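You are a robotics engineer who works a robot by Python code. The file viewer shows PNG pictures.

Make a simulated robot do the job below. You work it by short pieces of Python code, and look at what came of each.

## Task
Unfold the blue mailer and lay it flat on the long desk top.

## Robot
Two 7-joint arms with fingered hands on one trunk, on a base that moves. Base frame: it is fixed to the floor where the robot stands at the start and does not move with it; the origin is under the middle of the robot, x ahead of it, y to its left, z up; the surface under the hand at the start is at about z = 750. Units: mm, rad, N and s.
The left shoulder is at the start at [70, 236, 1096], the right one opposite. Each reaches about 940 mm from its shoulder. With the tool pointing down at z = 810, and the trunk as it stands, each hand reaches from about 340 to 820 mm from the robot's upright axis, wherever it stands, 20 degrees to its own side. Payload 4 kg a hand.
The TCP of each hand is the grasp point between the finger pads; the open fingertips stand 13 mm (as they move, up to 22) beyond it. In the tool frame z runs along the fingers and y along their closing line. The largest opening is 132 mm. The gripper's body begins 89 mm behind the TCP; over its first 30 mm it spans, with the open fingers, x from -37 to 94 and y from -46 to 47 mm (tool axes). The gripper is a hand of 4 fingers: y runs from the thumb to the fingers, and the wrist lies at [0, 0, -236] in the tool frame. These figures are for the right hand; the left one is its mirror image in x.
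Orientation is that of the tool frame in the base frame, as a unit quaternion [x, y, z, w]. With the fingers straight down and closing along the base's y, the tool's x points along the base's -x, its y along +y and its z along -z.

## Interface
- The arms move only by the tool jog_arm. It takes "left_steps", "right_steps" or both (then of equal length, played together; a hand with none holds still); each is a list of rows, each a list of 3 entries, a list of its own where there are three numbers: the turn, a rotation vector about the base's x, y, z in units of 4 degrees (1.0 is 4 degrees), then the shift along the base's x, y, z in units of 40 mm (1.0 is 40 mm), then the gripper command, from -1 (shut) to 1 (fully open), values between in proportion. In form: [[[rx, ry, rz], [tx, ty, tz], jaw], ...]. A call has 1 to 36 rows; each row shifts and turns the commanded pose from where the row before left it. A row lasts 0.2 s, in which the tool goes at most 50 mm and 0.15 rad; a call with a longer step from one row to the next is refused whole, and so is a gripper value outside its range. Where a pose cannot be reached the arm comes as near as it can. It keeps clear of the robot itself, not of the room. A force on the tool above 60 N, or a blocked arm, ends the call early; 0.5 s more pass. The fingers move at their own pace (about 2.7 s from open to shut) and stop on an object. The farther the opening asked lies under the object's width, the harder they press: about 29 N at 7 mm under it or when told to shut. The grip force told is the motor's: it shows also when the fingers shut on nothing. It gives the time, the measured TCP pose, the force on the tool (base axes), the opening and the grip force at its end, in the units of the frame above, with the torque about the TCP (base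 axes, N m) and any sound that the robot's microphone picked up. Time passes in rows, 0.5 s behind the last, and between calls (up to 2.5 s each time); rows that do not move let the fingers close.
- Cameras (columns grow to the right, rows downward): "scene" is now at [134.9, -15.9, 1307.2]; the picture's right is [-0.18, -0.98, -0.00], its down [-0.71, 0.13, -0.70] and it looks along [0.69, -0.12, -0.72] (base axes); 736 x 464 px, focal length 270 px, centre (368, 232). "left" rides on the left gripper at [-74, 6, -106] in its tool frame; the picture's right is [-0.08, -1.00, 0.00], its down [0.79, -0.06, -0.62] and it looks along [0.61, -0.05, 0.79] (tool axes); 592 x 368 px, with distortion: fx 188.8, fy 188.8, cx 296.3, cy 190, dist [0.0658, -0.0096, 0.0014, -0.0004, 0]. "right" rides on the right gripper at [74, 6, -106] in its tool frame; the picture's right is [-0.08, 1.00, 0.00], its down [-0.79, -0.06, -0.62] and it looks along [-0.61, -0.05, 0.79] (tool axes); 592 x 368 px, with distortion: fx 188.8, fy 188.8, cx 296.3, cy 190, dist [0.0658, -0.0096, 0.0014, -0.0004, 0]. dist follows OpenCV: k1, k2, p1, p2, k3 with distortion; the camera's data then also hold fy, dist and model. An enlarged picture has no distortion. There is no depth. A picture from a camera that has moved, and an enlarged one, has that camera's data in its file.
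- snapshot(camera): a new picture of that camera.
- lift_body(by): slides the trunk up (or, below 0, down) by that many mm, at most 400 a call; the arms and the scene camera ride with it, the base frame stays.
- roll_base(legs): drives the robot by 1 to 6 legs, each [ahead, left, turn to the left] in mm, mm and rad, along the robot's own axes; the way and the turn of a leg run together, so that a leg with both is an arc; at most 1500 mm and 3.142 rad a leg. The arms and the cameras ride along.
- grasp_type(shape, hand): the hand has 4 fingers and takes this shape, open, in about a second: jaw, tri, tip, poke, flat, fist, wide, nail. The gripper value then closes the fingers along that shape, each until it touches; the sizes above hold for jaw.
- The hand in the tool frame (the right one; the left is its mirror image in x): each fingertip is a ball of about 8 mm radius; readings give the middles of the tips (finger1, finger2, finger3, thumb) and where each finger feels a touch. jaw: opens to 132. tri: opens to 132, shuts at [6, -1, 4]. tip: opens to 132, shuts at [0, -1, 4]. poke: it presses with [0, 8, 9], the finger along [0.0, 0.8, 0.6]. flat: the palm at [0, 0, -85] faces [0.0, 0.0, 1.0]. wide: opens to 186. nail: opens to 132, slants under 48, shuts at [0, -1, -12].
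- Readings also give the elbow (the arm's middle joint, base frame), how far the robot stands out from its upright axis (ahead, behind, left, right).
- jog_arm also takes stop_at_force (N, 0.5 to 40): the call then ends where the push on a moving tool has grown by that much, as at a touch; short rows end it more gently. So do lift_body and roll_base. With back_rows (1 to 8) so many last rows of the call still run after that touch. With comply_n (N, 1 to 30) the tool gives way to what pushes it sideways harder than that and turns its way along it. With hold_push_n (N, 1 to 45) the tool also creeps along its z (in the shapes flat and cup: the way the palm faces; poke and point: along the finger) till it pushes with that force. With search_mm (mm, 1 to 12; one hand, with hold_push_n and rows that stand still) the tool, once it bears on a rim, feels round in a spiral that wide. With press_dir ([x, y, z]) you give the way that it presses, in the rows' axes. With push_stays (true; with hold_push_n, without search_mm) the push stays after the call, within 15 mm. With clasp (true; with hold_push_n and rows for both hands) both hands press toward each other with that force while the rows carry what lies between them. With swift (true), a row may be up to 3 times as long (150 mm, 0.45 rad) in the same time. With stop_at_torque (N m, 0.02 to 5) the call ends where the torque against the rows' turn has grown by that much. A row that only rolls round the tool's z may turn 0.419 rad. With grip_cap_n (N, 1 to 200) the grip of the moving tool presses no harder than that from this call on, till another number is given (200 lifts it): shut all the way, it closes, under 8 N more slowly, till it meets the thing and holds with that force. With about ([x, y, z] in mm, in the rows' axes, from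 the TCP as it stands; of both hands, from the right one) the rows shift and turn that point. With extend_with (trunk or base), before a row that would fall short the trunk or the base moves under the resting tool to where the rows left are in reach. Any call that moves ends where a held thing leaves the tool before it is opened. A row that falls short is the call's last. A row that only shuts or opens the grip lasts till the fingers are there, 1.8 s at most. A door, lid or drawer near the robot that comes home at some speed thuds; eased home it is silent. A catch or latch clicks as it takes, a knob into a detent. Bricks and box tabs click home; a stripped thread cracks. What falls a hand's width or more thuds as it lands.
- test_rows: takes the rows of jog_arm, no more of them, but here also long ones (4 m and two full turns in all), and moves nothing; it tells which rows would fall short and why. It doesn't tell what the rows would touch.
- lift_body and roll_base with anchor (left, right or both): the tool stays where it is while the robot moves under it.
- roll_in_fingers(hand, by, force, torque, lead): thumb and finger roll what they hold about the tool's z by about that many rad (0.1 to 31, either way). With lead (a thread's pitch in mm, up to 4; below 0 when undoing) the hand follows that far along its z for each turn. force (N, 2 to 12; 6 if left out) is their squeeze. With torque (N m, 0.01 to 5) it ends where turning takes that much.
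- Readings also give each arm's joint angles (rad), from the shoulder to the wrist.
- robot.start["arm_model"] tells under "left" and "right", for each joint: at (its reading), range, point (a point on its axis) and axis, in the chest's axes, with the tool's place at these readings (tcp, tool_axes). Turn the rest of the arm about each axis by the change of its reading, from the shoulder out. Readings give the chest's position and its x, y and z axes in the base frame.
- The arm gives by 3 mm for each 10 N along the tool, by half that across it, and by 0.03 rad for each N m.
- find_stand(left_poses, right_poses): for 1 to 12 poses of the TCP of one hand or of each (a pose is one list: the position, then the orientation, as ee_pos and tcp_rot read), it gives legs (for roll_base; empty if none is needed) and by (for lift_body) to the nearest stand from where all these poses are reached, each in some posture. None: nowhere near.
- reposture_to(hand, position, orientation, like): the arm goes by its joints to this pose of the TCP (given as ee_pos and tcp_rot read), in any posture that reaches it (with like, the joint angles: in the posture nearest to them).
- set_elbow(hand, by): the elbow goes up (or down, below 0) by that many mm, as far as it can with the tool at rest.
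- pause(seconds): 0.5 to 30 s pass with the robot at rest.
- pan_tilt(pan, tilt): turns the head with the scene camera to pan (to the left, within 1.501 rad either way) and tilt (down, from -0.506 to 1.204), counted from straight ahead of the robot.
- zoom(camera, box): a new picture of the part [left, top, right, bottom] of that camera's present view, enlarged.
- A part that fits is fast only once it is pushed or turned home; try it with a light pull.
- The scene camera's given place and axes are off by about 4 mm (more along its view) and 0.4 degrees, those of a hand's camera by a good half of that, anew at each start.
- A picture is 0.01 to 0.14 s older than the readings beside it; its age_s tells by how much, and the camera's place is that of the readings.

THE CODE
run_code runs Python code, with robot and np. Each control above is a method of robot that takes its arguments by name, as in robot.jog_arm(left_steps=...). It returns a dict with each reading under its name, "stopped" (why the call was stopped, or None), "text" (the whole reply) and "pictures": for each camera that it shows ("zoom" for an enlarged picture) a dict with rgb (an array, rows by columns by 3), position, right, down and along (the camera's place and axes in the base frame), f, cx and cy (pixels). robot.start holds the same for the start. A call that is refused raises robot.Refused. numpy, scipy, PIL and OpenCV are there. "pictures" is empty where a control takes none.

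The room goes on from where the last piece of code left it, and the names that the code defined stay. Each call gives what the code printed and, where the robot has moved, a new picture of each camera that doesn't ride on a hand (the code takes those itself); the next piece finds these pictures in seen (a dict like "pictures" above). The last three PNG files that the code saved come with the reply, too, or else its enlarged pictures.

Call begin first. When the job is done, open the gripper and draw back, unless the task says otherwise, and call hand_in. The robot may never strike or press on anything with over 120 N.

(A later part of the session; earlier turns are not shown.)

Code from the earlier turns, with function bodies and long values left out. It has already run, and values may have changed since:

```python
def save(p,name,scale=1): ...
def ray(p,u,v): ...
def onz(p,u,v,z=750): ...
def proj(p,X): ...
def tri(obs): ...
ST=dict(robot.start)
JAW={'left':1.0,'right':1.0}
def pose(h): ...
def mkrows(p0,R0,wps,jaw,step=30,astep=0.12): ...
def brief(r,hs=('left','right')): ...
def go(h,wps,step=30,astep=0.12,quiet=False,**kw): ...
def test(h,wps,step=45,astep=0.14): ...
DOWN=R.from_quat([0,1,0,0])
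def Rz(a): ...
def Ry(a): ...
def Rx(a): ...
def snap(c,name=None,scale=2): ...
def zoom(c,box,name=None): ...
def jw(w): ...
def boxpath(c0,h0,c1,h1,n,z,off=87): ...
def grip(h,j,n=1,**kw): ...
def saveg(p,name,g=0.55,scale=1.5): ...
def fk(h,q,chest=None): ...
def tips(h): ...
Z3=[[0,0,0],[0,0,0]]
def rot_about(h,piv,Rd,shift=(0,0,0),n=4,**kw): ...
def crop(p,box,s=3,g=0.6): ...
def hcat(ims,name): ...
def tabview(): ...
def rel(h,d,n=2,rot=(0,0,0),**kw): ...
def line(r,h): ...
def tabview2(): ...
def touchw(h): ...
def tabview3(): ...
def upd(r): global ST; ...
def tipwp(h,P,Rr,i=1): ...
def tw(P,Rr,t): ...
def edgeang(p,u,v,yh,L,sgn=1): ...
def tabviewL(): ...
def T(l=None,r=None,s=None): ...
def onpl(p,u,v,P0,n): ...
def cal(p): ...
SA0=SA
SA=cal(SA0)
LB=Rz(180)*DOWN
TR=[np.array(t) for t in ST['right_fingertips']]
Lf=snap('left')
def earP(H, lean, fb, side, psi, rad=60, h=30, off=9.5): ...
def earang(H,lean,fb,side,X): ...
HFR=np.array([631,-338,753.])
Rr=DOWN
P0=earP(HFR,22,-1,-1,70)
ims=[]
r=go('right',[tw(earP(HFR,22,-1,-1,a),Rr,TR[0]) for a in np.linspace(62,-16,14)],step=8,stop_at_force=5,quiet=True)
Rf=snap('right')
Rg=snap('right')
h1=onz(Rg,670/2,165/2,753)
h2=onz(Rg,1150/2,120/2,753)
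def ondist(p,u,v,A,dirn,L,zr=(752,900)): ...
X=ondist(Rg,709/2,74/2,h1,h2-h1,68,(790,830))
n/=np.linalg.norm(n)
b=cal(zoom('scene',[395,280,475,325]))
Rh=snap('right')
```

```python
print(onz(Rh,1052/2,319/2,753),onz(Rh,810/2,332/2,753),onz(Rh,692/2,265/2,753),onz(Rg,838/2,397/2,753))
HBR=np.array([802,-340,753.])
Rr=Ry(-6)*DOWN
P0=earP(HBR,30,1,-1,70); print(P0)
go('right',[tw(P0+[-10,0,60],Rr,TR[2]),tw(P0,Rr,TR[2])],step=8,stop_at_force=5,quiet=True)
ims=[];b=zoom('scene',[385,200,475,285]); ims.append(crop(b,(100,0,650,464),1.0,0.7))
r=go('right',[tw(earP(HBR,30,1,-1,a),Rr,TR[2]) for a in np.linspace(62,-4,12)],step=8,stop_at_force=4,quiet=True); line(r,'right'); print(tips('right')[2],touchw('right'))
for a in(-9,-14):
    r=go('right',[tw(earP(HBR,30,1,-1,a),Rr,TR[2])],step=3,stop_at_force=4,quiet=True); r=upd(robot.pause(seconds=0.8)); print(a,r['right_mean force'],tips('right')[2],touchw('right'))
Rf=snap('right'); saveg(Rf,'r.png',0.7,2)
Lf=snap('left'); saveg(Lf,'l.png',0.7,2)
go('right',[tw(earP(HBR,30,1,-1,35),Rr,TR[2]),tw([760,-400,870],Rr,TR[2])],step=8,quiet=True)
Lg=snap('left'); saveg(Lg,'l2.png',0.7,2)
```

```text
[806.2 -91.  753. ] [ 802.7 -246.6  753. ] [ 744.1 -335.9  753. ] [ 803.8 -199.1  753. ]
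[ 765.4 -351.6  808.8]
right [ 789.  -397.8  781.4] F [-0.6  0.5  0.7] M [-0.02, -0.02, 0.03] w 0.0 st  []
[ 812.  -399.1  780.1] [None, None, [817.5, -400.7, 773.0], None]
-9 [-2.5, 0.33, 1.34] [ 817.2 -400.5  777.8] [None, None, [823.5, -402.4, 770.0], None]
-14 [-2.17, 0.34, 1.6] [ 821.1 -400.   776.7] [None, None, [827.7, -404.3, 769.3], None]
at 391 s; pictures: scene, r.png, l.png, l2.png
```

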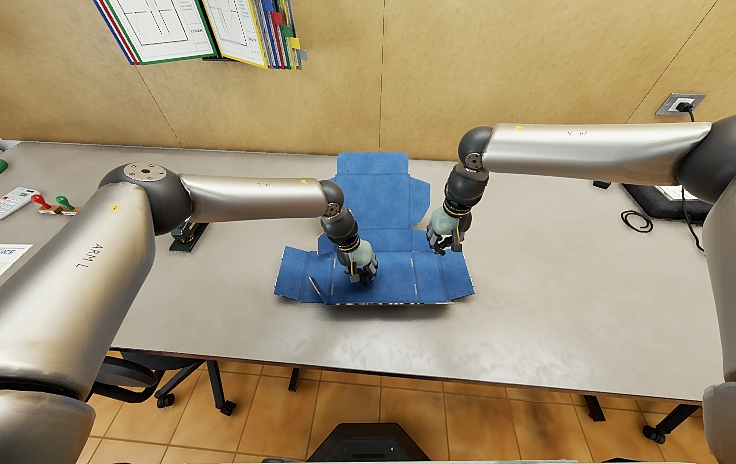

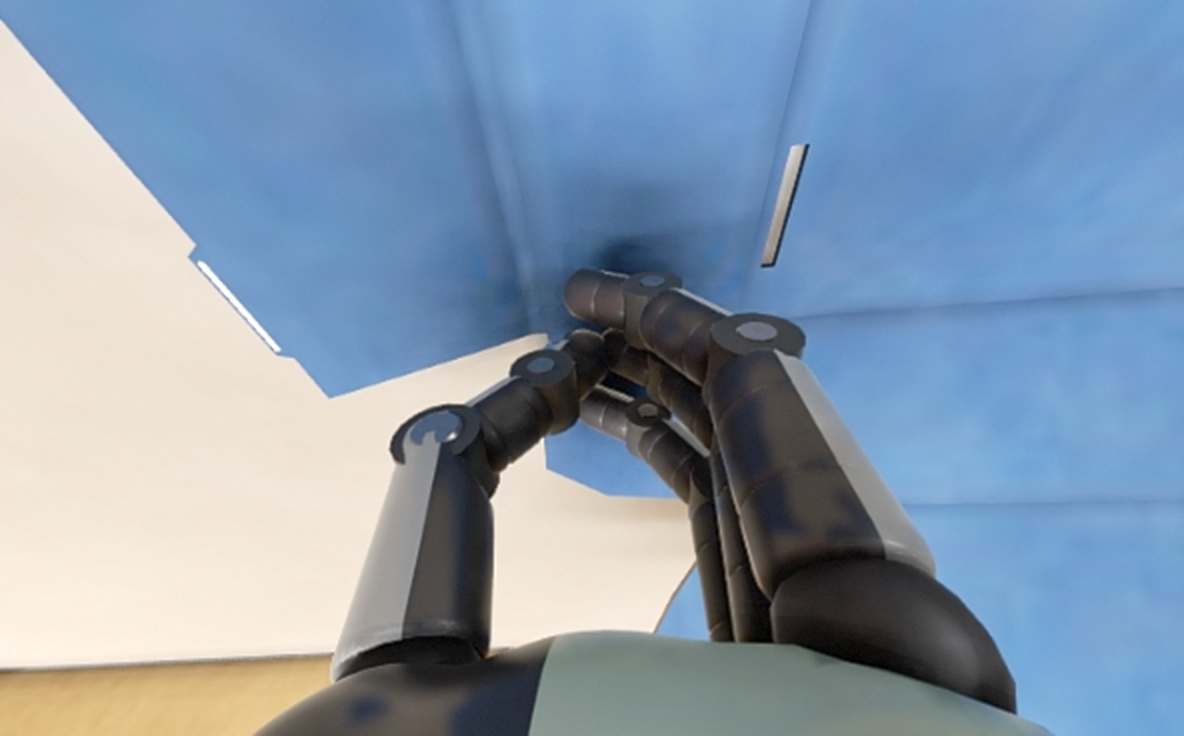

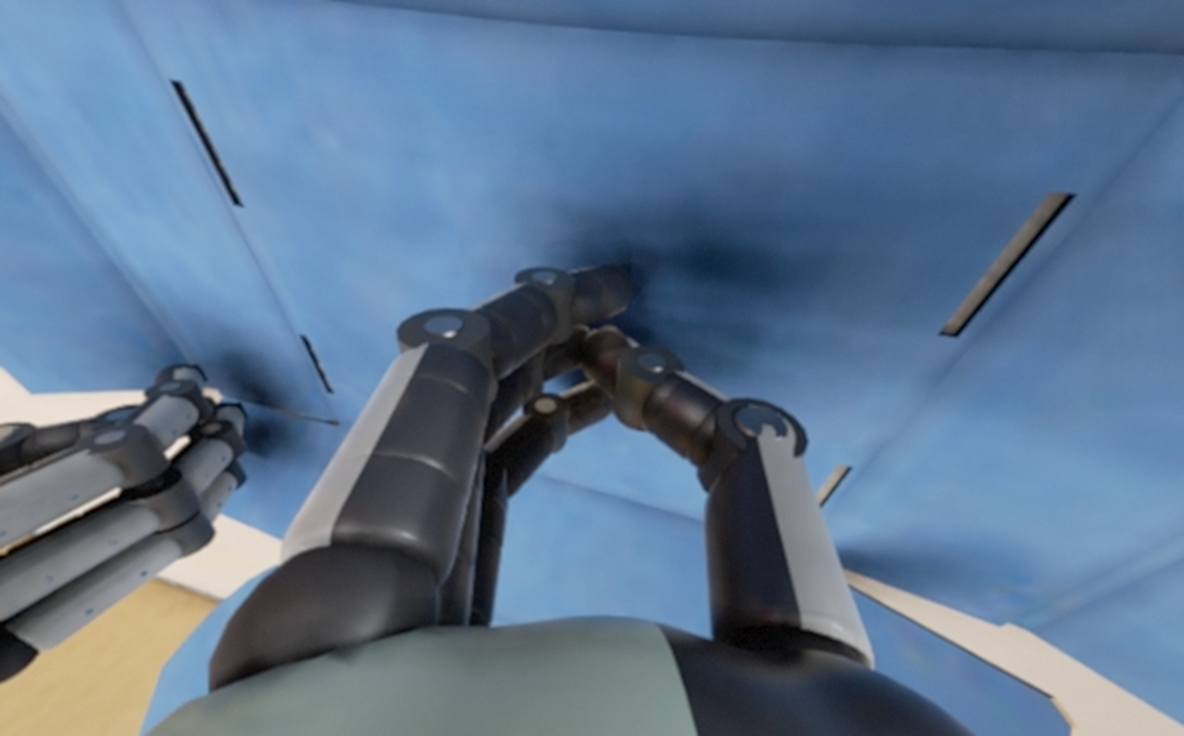

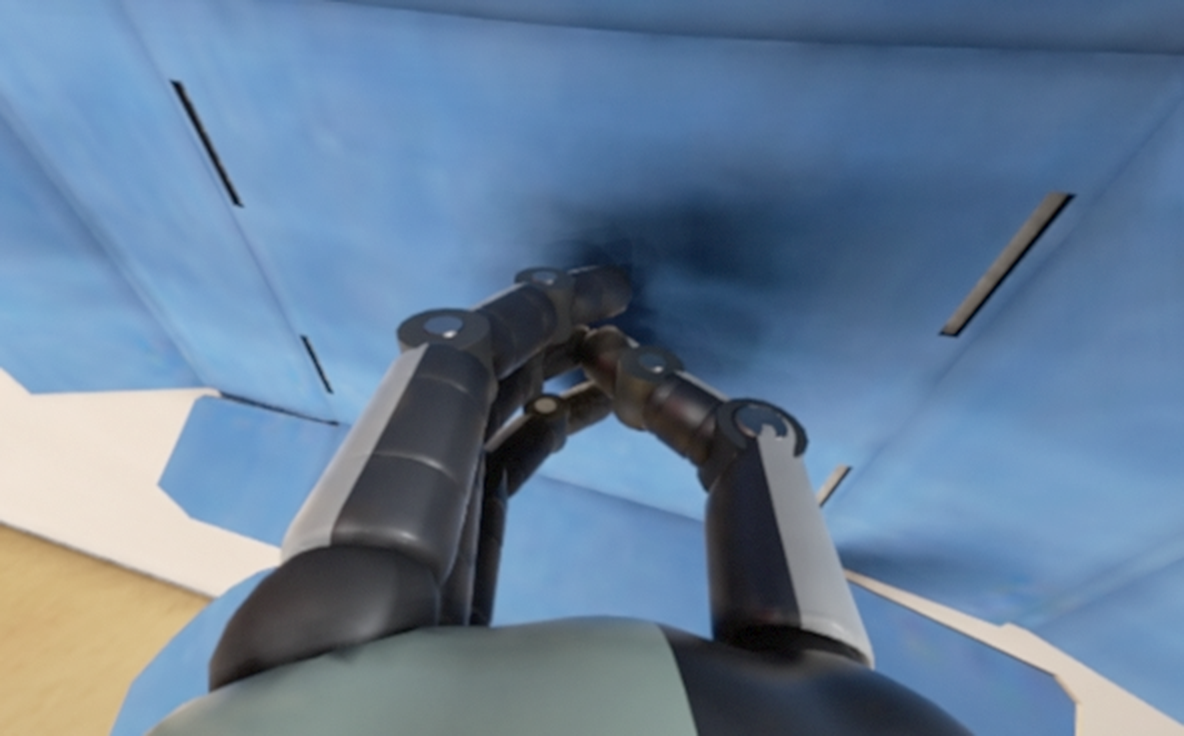

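```python
go('right',[([740,-470,860],DOWN,1.0)],step=15,quiet=True); grip('right',1.0,6)
Rh=snap('right'); saveg(Rh,'r.png',0.7,2)
Lg=snap('left'); saveg(Lg,'l.png',0.7,2)
b=cal(zoom('scene',[385,200,475,285])); saveg(b,'z.png',0.7,1.5)
```

```text
t=393.9 stopped=None
  right pos [ 739.5 -469.   859.2] F [-0.5 -0.7 -0.9] M [0.01, 0.03, 0.01] w 130.5 g 0.1
  left_mean force: [1.49, 0.57, 9.26]
  left_still pressing with: 10
  right_mean force: [-0.01, 0.03, 0.0]
  right joints allow a turn about the tool's z of: [2.269, -4.014]
at 394 s; pictures: scene, r.png, l.png, z.png
```

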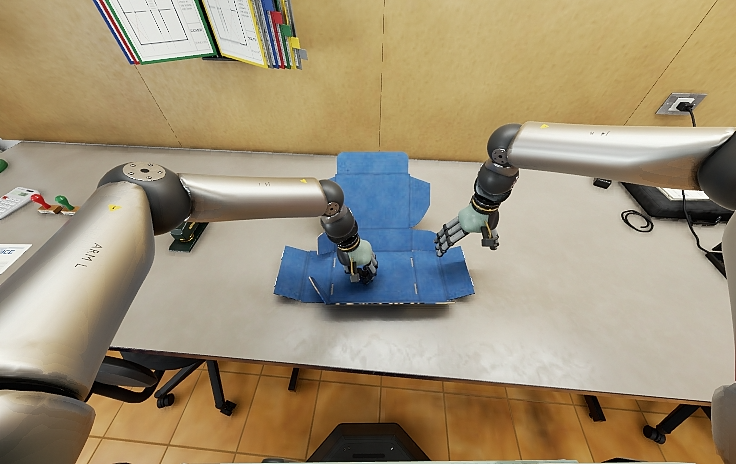

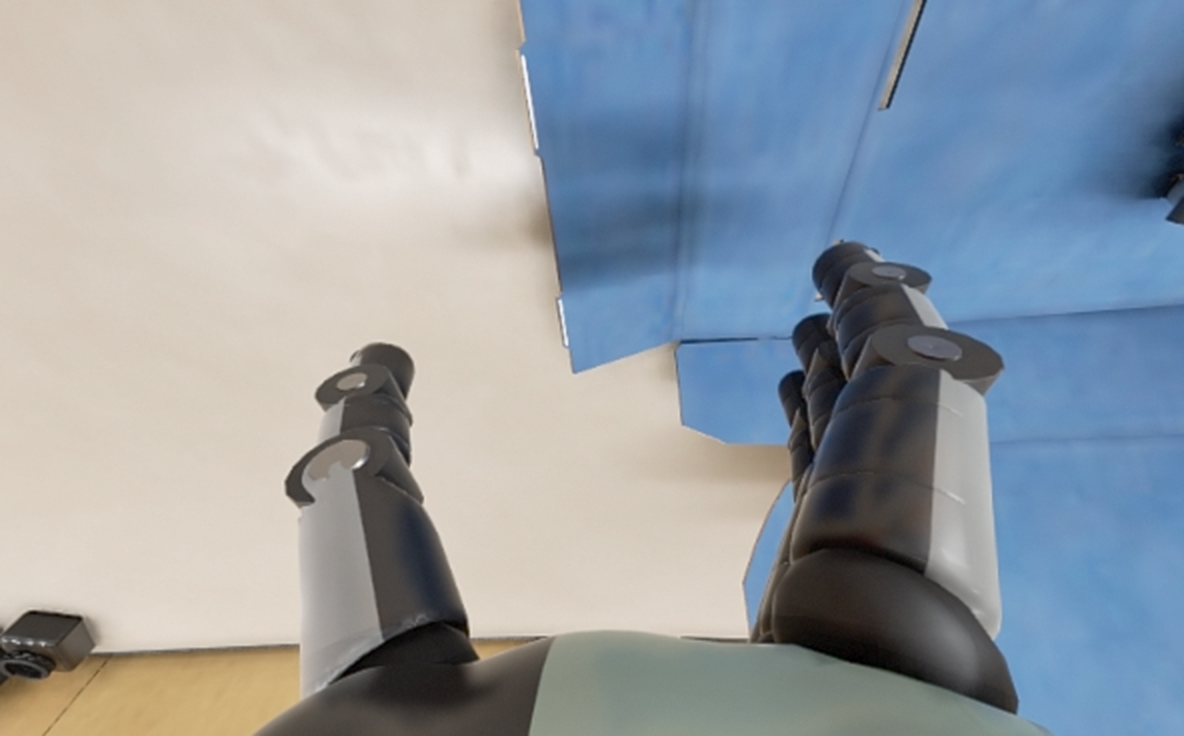

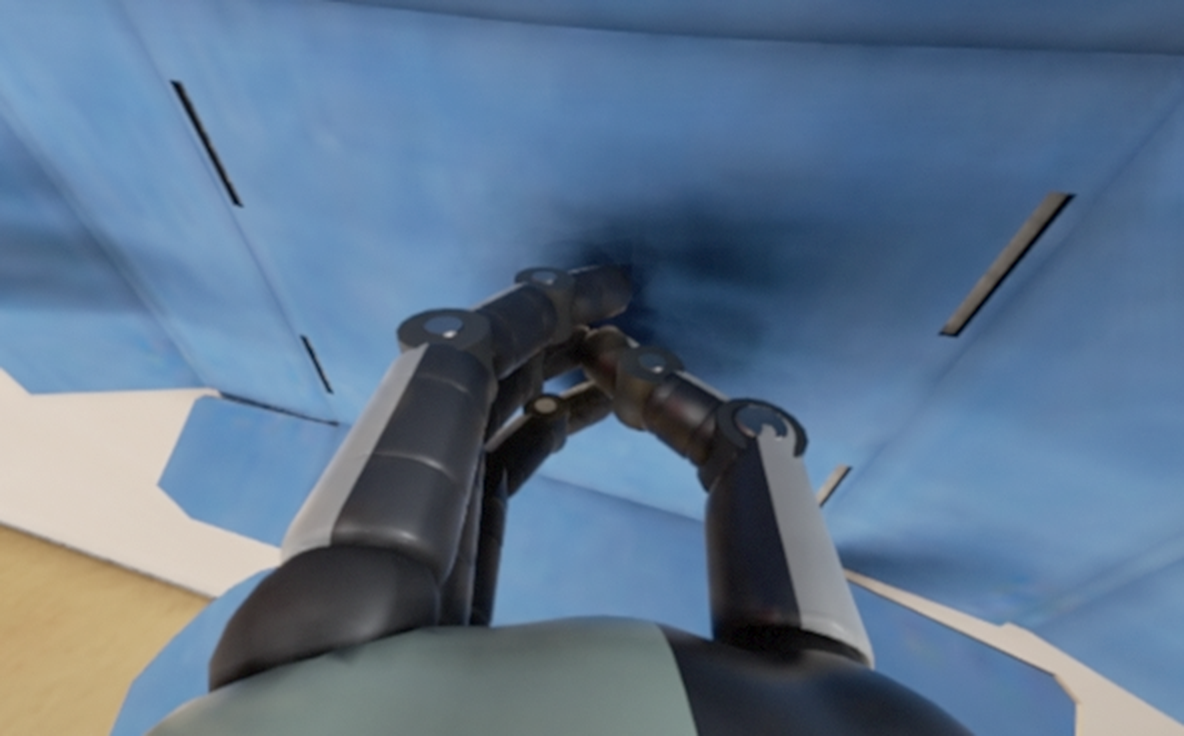

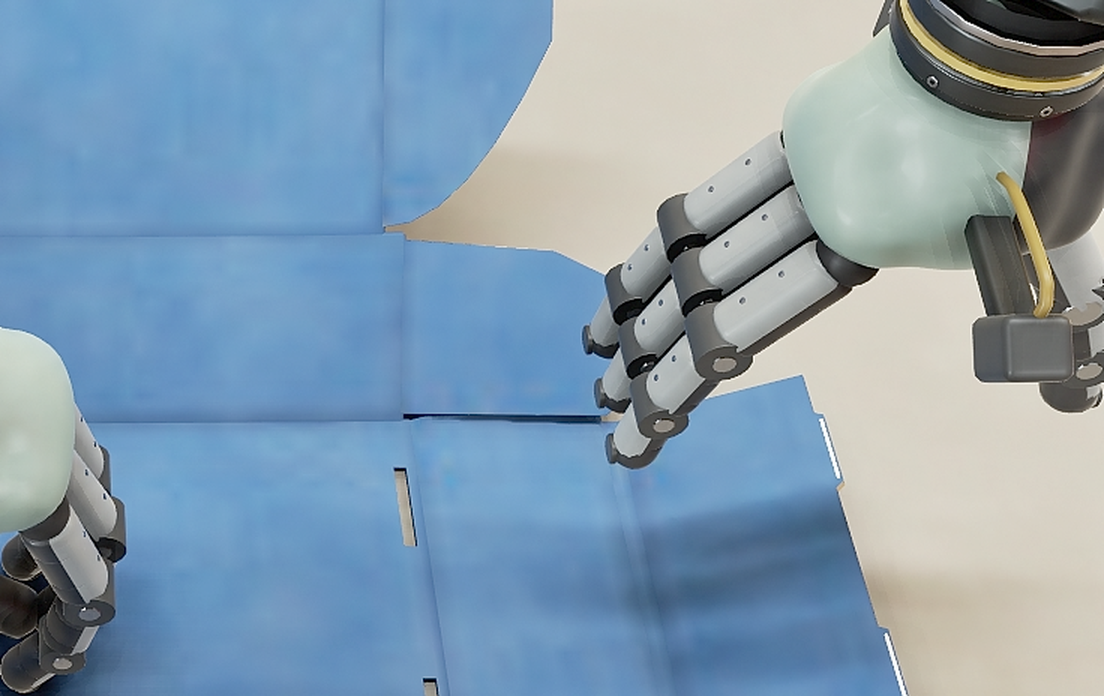

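```python
e1=tri([(Rh,682/2,424/2),(Lg,158/2,484/2)]);e2=tri([(Rh,726/2,444/2),(Lg,191/2,518/2),(b,553/1.5,251/1.5)]);print(e1,e2)
w=ondist(b,404/1.5,234/1.5,np.array([802,-340,753.]),[0,1,0],70,(770,830));lean=np.degrees(np.arctan2(w[0]-802,w[2]-753));print(w,lean)
print(earang(HBR,lean,1,-1,e1[0]),earang(HBR,lean,1,-1,e2[0]))
r=rel('left',[0,0,40],n=4)
go('left',[([712,-170,870],None),([712,-80,880],LB)],step=15,quiet=True)
go('right',[([712,-400,890],DOWN,-1)],step=20,grip_cap_n=10,quiet=True); grip('right',-1,8)
go('right',[([712,-250,870],Rx(15)*DOWN),([712,-245,790],None)],step=20,quiet=True)
go('right',[([712,-245,768],None)],step=5,stop_at_force=5,quiet=True)
r=upd(robot.jog_arm(right_steps=[Z3+[-1.0]]*7,hold_push_n=14,press_dir=[0,0,-1],push_stays=True)); brief(r)
TL=[np.array(t) for t in ST['left_fingertips']]; print(TL)
Rh=snap('right'); saveg(Rh,'r.png',0.7,2)
Lg=snap('left'); saveg(Lg,'l.png',0.7,2)
b=cal(zoom('scene',[265,215,375,320])); saveg(b,'z.png',0.7,1.5)
```

```text
(array([ 836.7, -423.1,  796.1]), [1.4, 1.4]) (array([ 845.6, -395.9,  804.1]), [3.3, 2.3, 3.0])
[ 855.5 -338.2  800.8] 48.197689693527884
(6.2, 83.6, 54.6) (9.2, 56.6, 66.5)
t=401.5 stopped=None
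  right pos [ 712.8 -401.4  890.4] F [-0.1 -0.7  0.4] M [-0.02, 0.04, -0.02] w 37.8 g 0.2
  left_mean force: [0.01, -0.03, 0.08]
  right_mean force: [0.12, -0.04, 0.02]
  right joints allow a turn about the tool's z of: [1.92, -4.189]
t=407.6 stopped=None
  left pos [711.  -76.5 881.5] F [ 0.7 -0.3  0.2] M [0.03, 0.01, 0.02] w 0.0 g 10.0
  right pos [ 712.8 -245.9  766.1] F [-2.9 -4.3 14. ] M [-0.09, 0.03, 0.02] w 0.0 g 10.6
  left_mean force: [0.1, -0.12, -0.19]
  right_mean force: [-1.93, -3.62, 11.39]
  right_still pressing with: 14
  right_touch: [None, None, None, [-0.2, -3.8, 10.4]]
  right joints allow a turn about the tool's z of: [2.094, -4.363]
[array([-22.4,  -0.8,   2.5]), array([-0.3,  9. ,  5.9]), array([22.8, -1. ,  3.4]), array([ 0.2, -3.7,  2. ])]
at 408 s; pictures: scene, r.png, l.png, z.png
```

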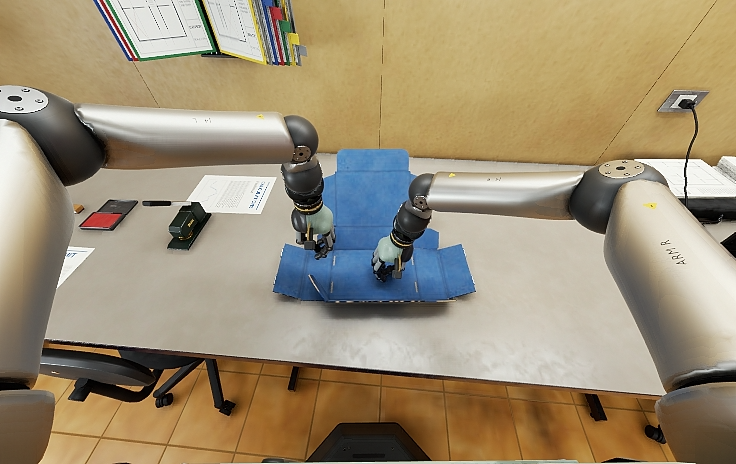

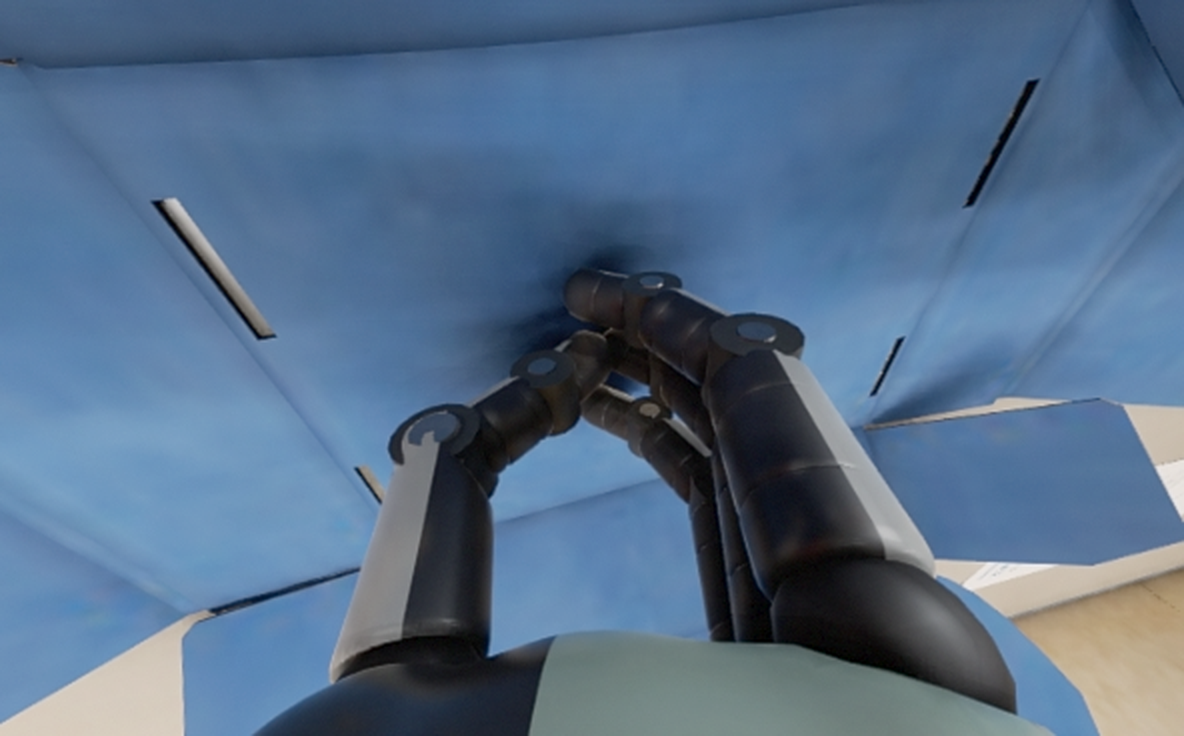

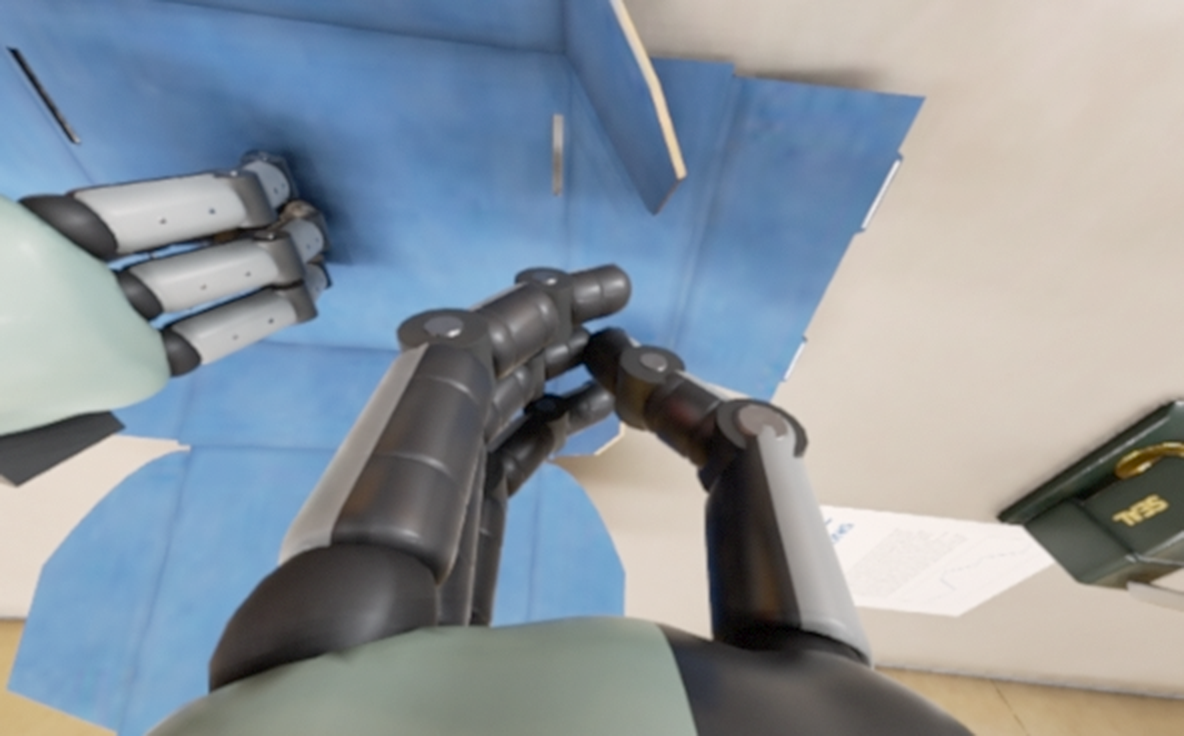

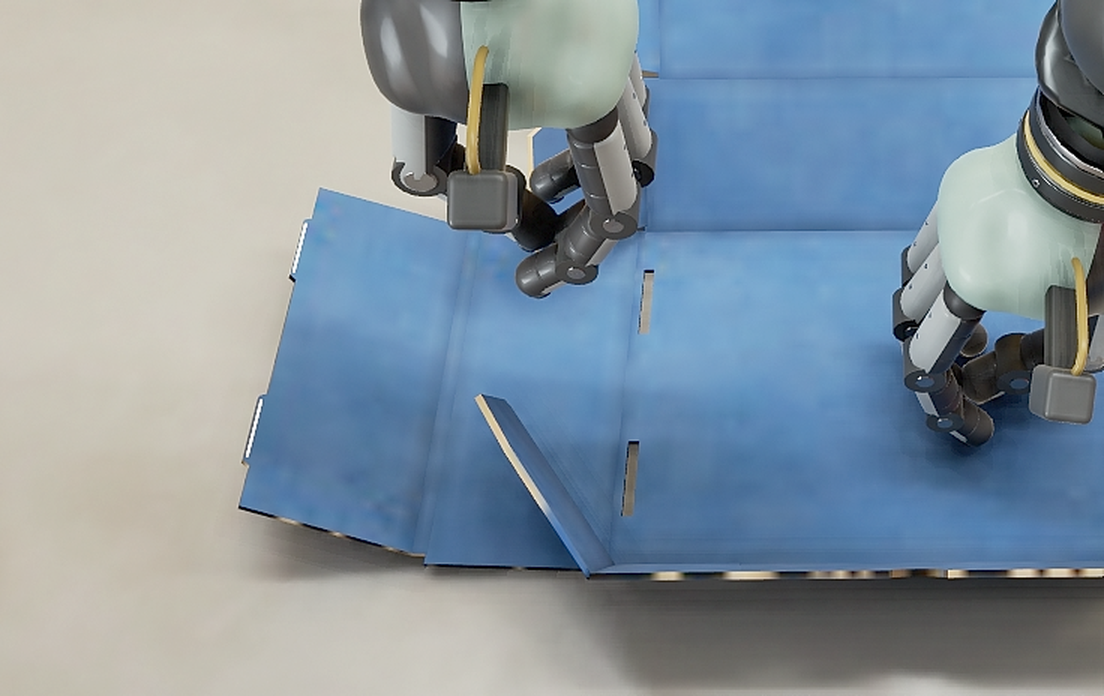

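```python
print(onz(Lg,564/2,53/2,753),onz(b,645/1.5,231/1.5,753),onz(Rh,865/2,428/2,753))
HBL=np.array([806,-92,753.]);HFL=np.array([633,-92,753.])
def ear(h,H,lean,fb,side,Rr,t,back):
    P0=earP(H,lean,fb,side,70,62,27)
    go(h,[tw(P0+[-fb*10,0,55],Rr,t),tw(P0,Rr,t)],step=8,stop_at_force=5,quiet=True)
    r=go(h,[tw(earP(H,lean,fb,side,a,62,27),Rr,t) for a in np.linspace(62,0,11)],step=8,stop_at_force=4,quiet=True); line(r,h)
    for a in(-4,-8,-12,-16):
        go(h,[tw(earP(H,lean,fb,side,a,62,27),Rr,t)],step=3,stop_at_force=4,quiet=True); r=upd(robot.pause(seconds=0.8)); F=np.array(r[h+'_mean force']); print(a,F,touchw(h))
        if np.linalg.norm(F)>1.8: break
    go(h,[tw(earP(H,lean,fb,side,35,62,27),Rr,t),tw(back,Rr,t)],step=8,quiet=True)
ear('left',HBL,42,1,1,Ry(-6)*LB,TL[2],[750,-50,875])
ear('left',HFL,32,-1,1,LB,TL[0],[660,-30,880])
Rh=snap('right'); saveg(Rh,'r.png',0.7,2)
Lg=snap('left'); saveg(Lg,'l.png',0.7,2)
b=cal(zoom('scene',[265,215,375,320])); saveg(b,'z.png',0.7,1.5)
```

```text
[630.9 -96.7 753. ] [800.3 -94.7 753. ] [810.9 -88.4 753. ]
left [795.9 -32.8 780.2] F [0.2 1.1 1. ] M [-0.01, -0.03, 0.01] w 0.0 st  []
-4 [-1.7 -0.2  0.6] [None, None, [824.0, -26.8, 769.1], None]
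-8 [-2.7 -0.9  2.2] [None, None, [829.7, -24.1, 767.3], None]
left [650.5 -31.5 783.8] F [-0.7  0.1  0.5] M [0.0, -0.02, 0.01] w 0.0 st  []
-4 [ 1.3 -0.4  1.2] [[618.0, -27.4, 770.0], None, None, None]
-8 [ 2.  -0.6  1.5] [[614.7, -26.1, 767.1], None, None, None]
at 439 s; pictures: scene, r.png, l.png, z.png
```

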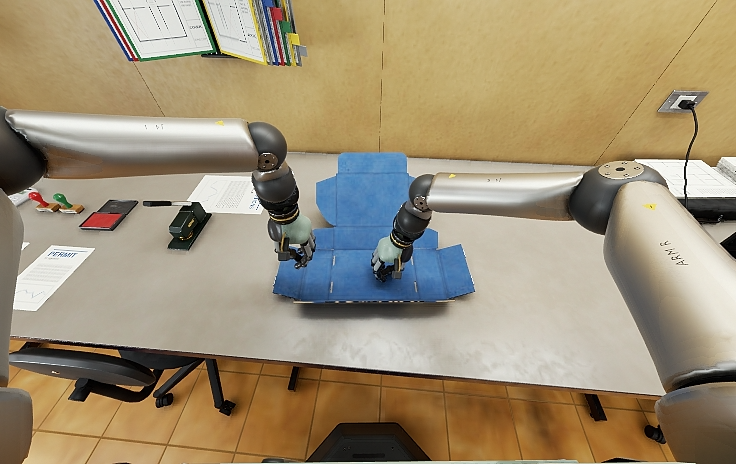

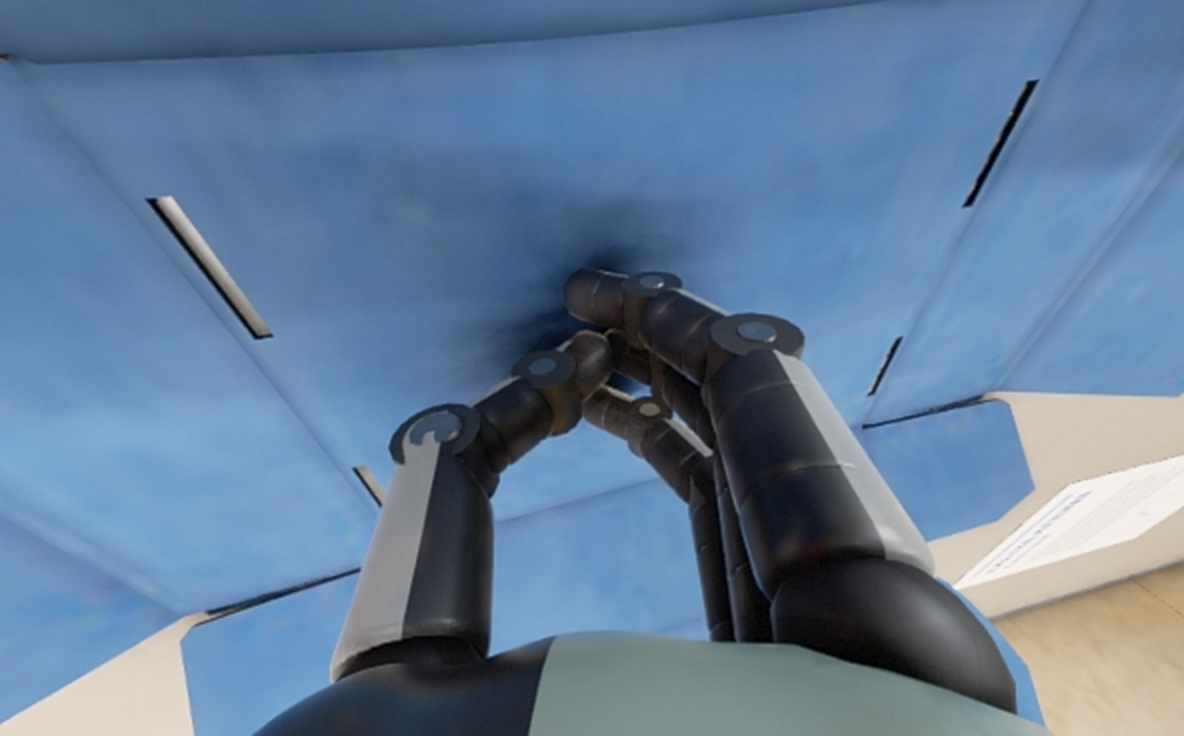

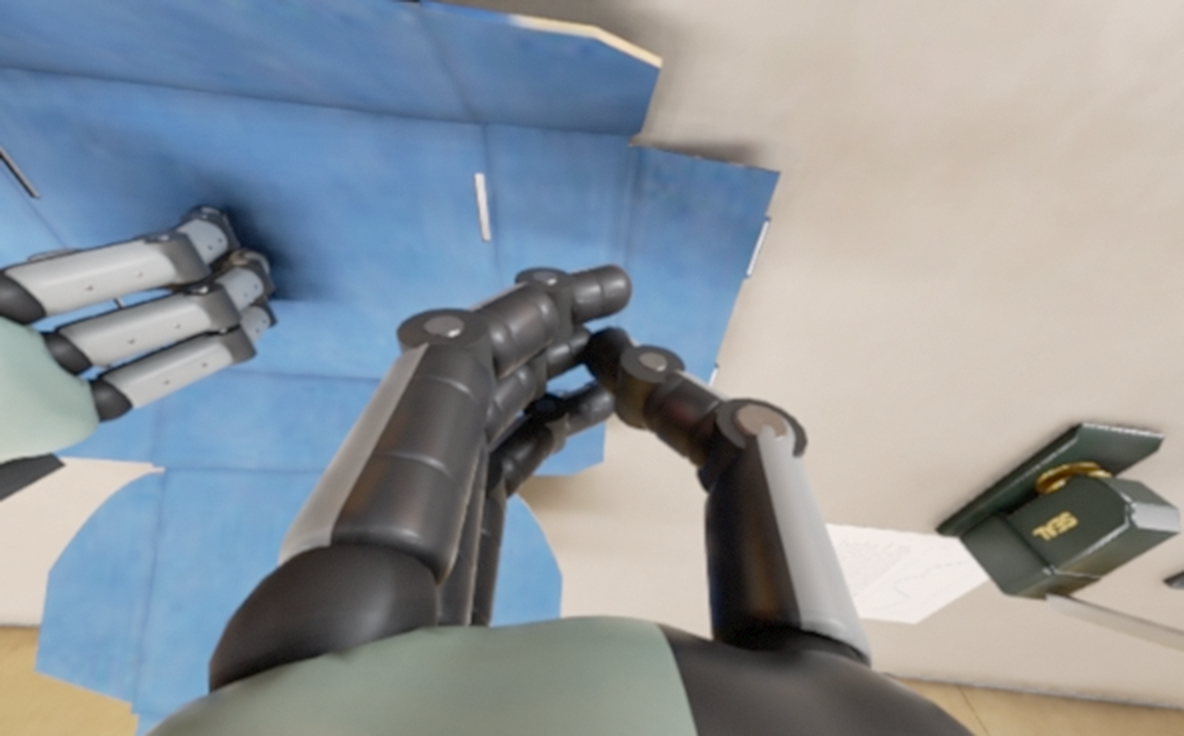

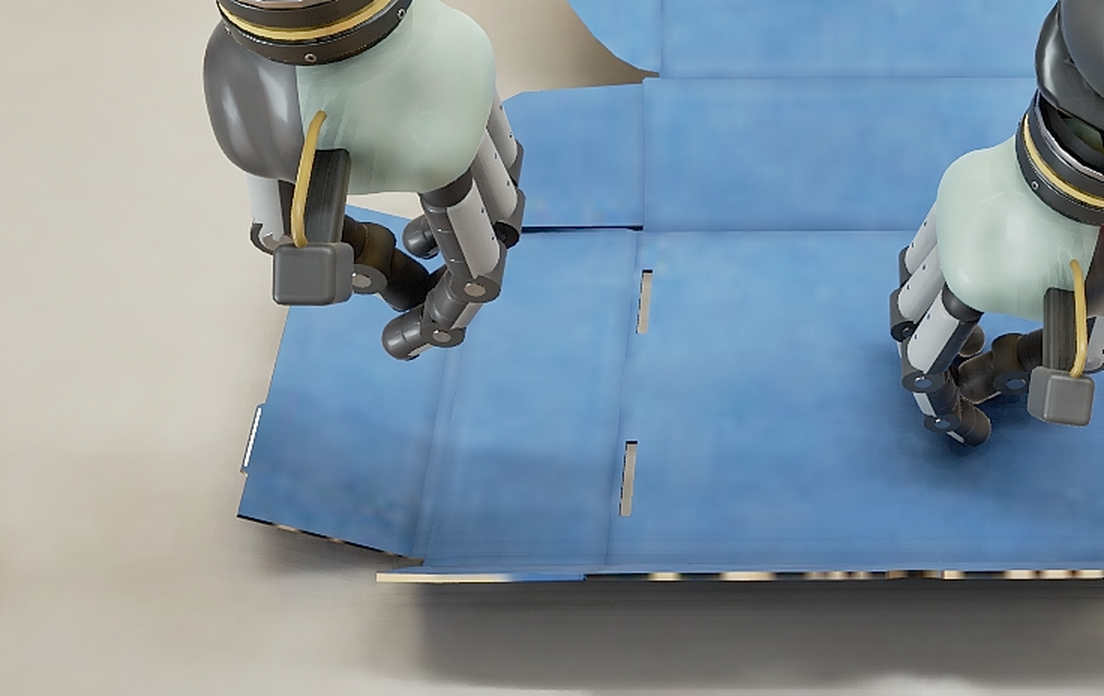

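```python
def wallP(x0,fb,phi,y,h=52,off=9.5):
    s,c=np.sin(np.radians(phi)),np.cos(np.radians(phi))
    return np.array([x0+fb*(h*s-off*c),y,753+h*c+off*s])
Rr=Ry(-10)*LB
go('left',[tw([800,-130,870],Rr,TL[2]),tw(wallP(805,1,35,-130),Rr,TL[2])],step=12,quiet=True)
r=go('left',[tw(wallP(805,1,a,-130),Rr,TL[2]) for a in np.linspace(40,86,16)],step=4,stop_at_force=6,quiet=True); line(r,'left'); print(touchw('left'))
r=upd(robot.jog_arm(left_steps=[Z3+[-1.0]]*8,hold_push_n=6,press_dir=[0,0,-1])); line(r,'left'); print(touchw('left'))
p,_=pose('left'); go('left',[(p+[0,0,60],None)],step=10,quiet=True)
Rr=Ry(5)*LB
go('left',[tw([650,-130,840],Rr,TL[0]),tw(wallP(632,-1,22,-130),Rr,TL[0])],step=12,quiet=True)
r=go('left',[tw(wallP(632,-1,a,-130),Rr,TL[0]) for a in np.linspace(28,86,16)],step=4,stop_at_force=6,quiet=True); line(r,'left'); print(touchw('left'))
r=upd(robot.jog_arm(left_steps=[Z3+[-1.0]]*8,hold_push_n=6,press_dir=[0,0,-1])); line(r,'left'); print(touchw('left'))
p,_=pose('left'); go('left',[(p+[0,0,60],None),([600,60,880],LB,1.0)],step=12,quiet=True)
b=cal(zoom('scene',[250,140,500,345])); saveg(b,'z.png',0.8,1.6)
Lg=snap('left'); saveg(Lg,'l.png',0.7,2)
```

```text
left [ 832.1 -130.5  769. ] F [0.2 0.8 0.9] M [-0.02, 0.02, 0.0] w 0.0 st stopped in row 17 (left hand): the force []
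[[807.4, -125.8, 753.0], None, None, None]
left [ 832.2 -130.9  768.5] F [0.3 0.  3.9] M [-0.03, 0.06, 0.03] w 0.0 st  []
[[807.7, -125.5, 753.3], None, None, None]
left [ 603.1 -130.5  769.3] F [0.3 0.1 2. ] M [-0.03, -0.03, -0.02] w 0.0 st stopped in row 17 (left hand): the force []
[]
left [ 605.1 -131.3  769.1] F [-1.2  0.5  5.4] M [-0.01, 0.01, 0.01] w 0.0 st  []
[]
at 466 s; pictures: scene, z.png, l.png
```

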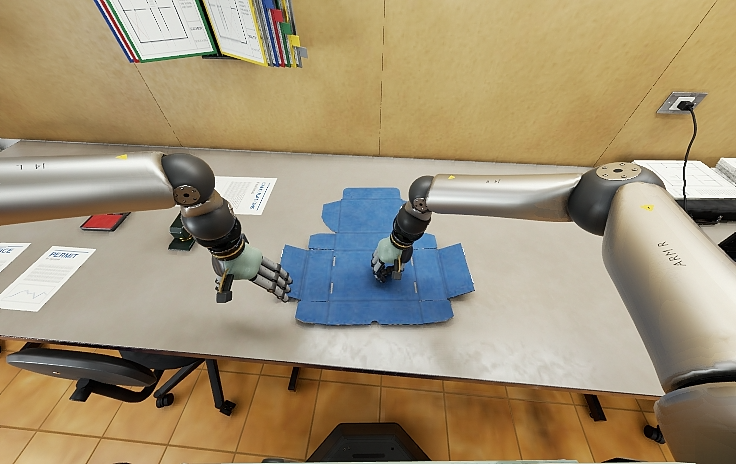

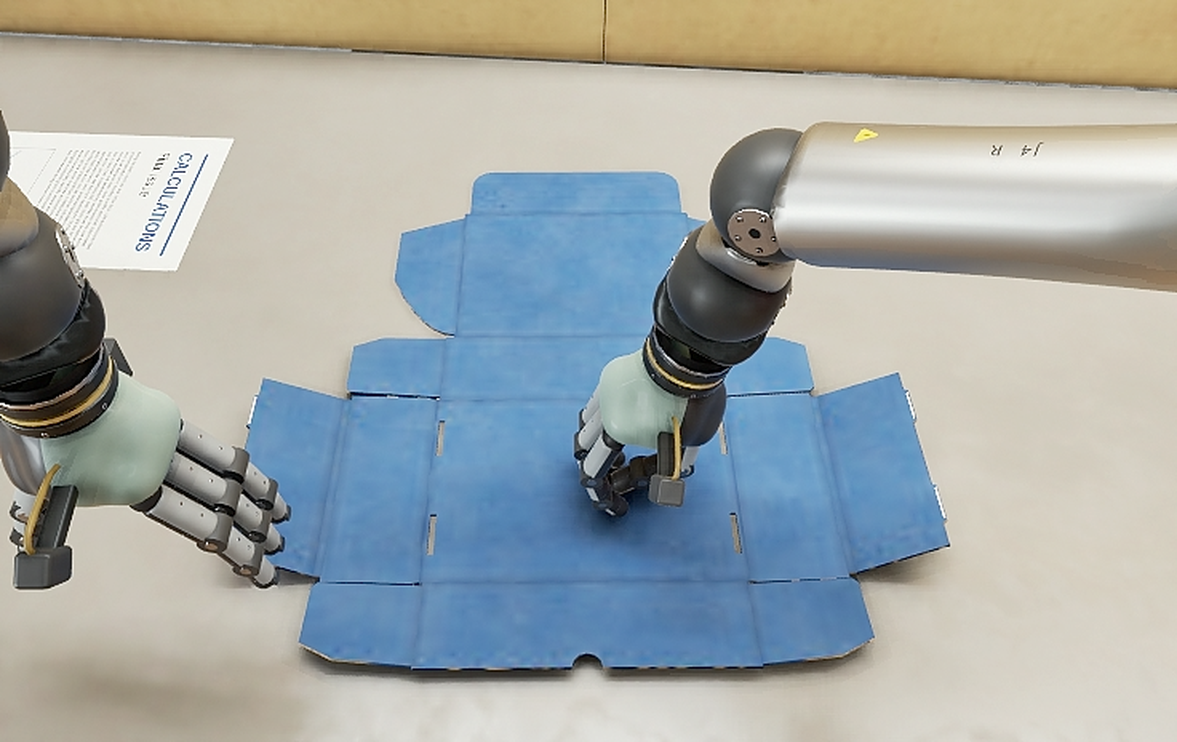

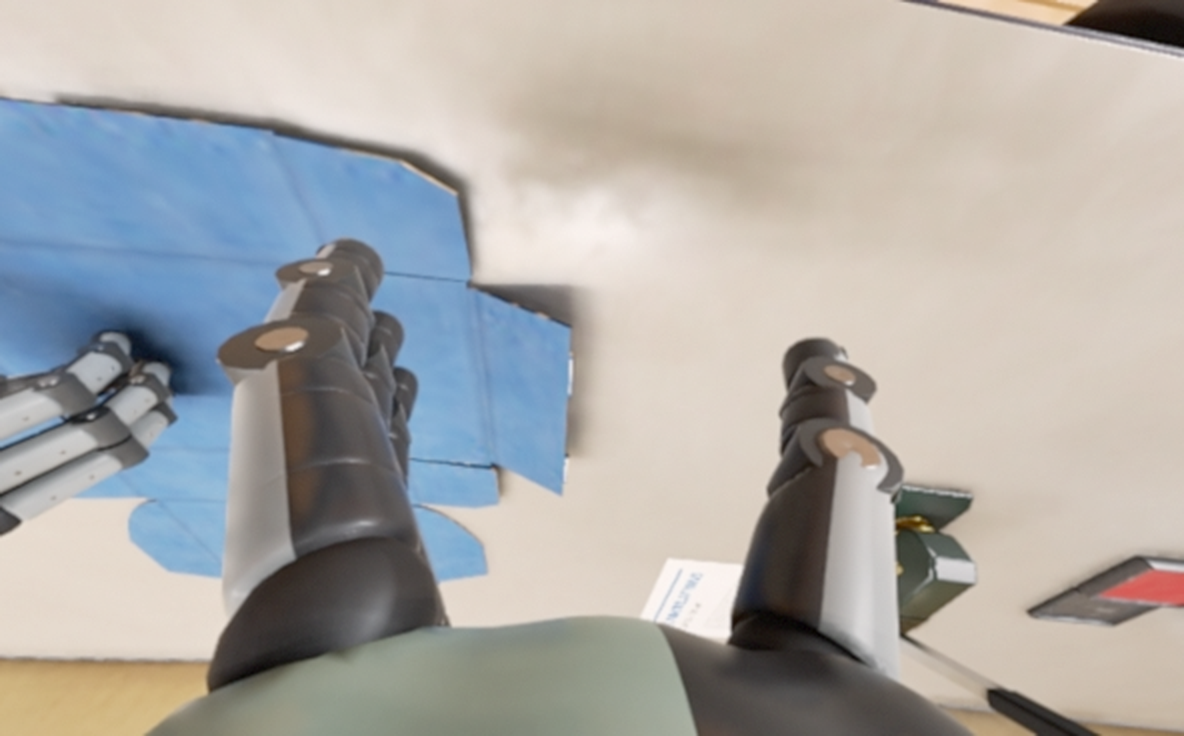

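```python
def press(h,x,y,Rr,n=6,z0=790,zup=815,rows=8):
    go(h,[([x,y,zup],Rr),([x,y,z0],Rr)],step=20,quiet=True)
    go(h,[([x,y,768],Rr)],step=5,stop_at_force=4,quiet=True)
    r=upd(robot.jog_arm(**{h+'_steps':[Z3+[JAW[h]]]*rows},hold_push_n=n,press_dir=[0,0,-1])); line(r,h); print('   ',touchw(h))
    go(h,[([x,y,zup],Rr)],step=12,quiet=True)
go('left',[([600,0,870],LB,-1)],step=20,quiet=True); grip('left',-1,8)
press('left',594,-130,LB)
press('left',594,-42,LB)
press('left',843,-130,Ry(-3)*LB)
press('left',843,-45,Ry(-3)*LB)
go('left',[([843,-45,860],LB),([600,-40,880],LB,1.0)],step=20,quiet=True); grip('left',1.0,3)
b=cal(zoom('scene',[250,170,500,345])); saveg(b,'z.png',0.8,1.6)
Lg=snap('left'); saveg(Lg,'l.png',0.7,2)
```

```text
t=469.2 stopped=None
  left pos [597.    1.5 871. ] F [0.7 0.3 0. ] M [0.0, -0.01, -0.02] w 47.7 g 0.0
  left_mean force: [0.02, -0.18, -0.02]
  right_mean force: [-1.02, -1.81, 14.29]
  right_still pressing with: 14
  left joints allow a turn about the tool's z of: [4.363, -1.745]
left [ 594.8 -131.8  768.1] F [ 0.  -0.5  5.7] M [-0.06, -0.03, -0.01] w 0.1 st  []
    []
left [594.2 -42.4 766.8] F [ 0.8 -0.3  5.5] M [-0.03, 0.01, 0.0] w 0.1 st  []
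    []
left [ 843.1 -131.1  768.9] F [-1.   0.7  6.2] M [-0.03, 0.05, -0.01] w 0.1 st  []
    []
left [841.1 -46.6 767.3] F [-1.  -1.2  6. ] M [-0.03, 0.03, -0.01] w 0.1 st  []
    []
t=503.6 stopped=None
  left pos [600.  -39.7 876.2] F [0.9 0.  0.4] M [0.0, 0.0, -0.03] w 131.7 g 0.1
  left_mean force: [-0.4, 0.04, 0.11]
  right_mean force: [-0.5, -1.35, 14.33]
  right_still pressing with: 14
  left joints allow a turn about the tool's z of: [4.538, -1.571]
at 504 s; pictures: scene, z.png, l.png
```

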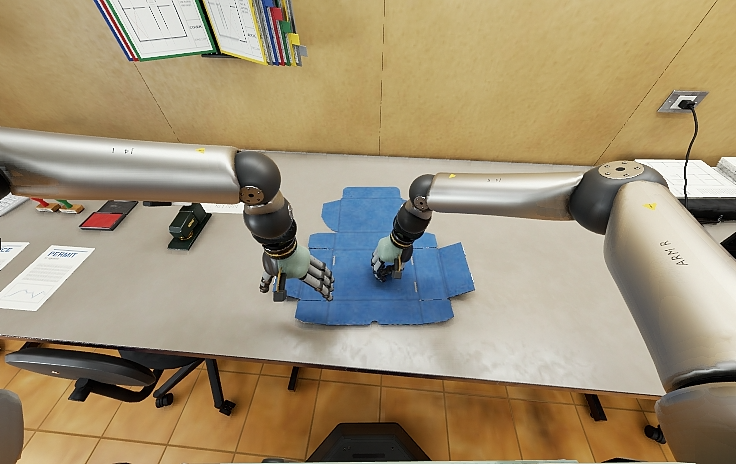

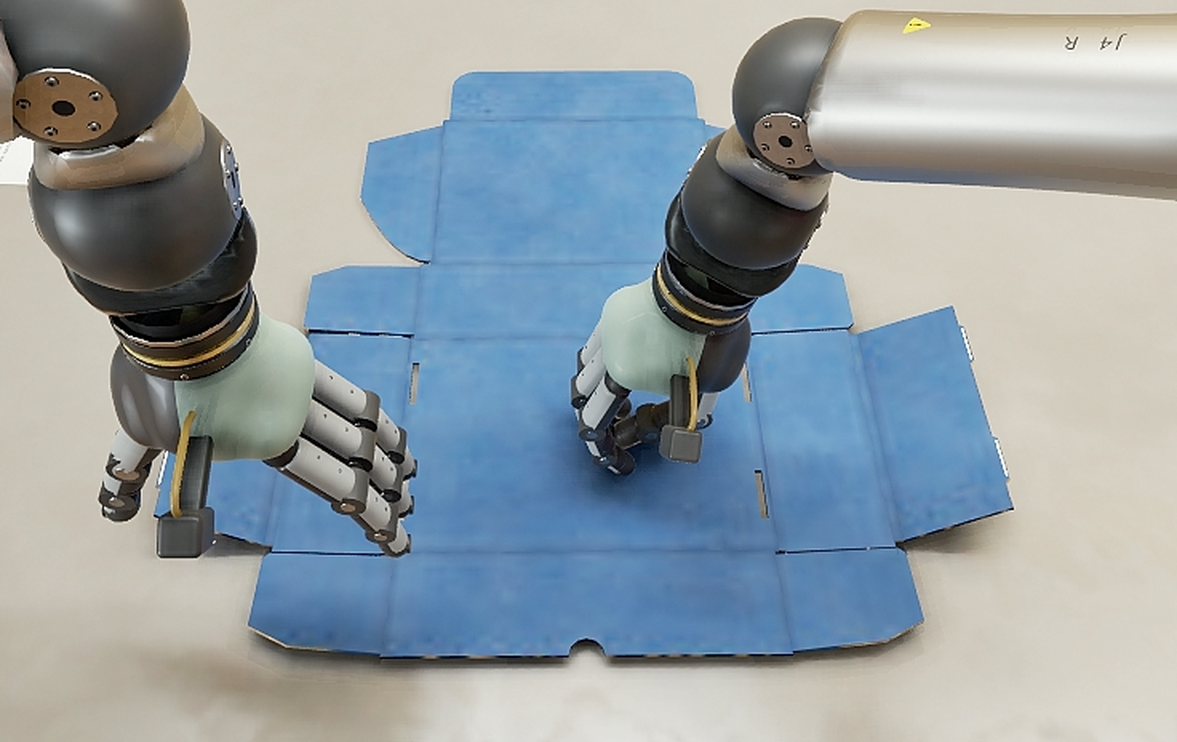

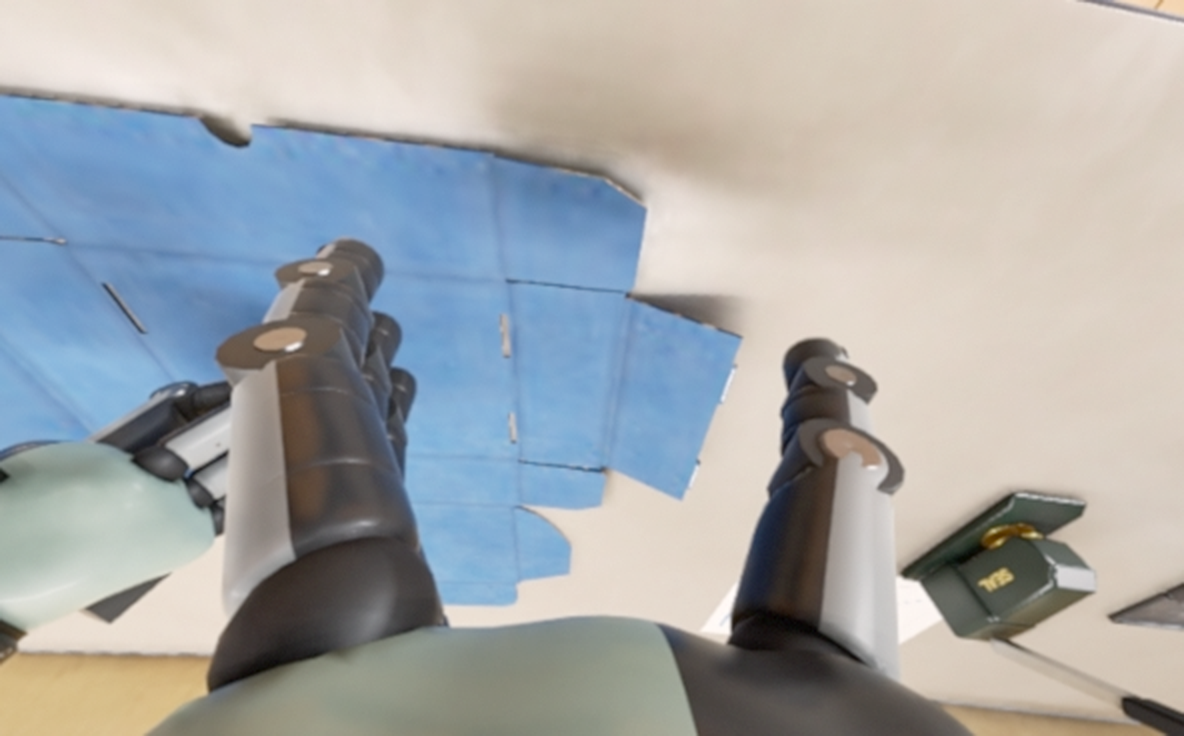

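```python
La=Lg
go('left',[([600,110,850],Rx(-15)*LB)],step=20,quiet=True)
Lb=snap('left'); saveg(Lb,'l.png',0.7,2)
```

```text
at 506 s; pictures: scene, l.png
```

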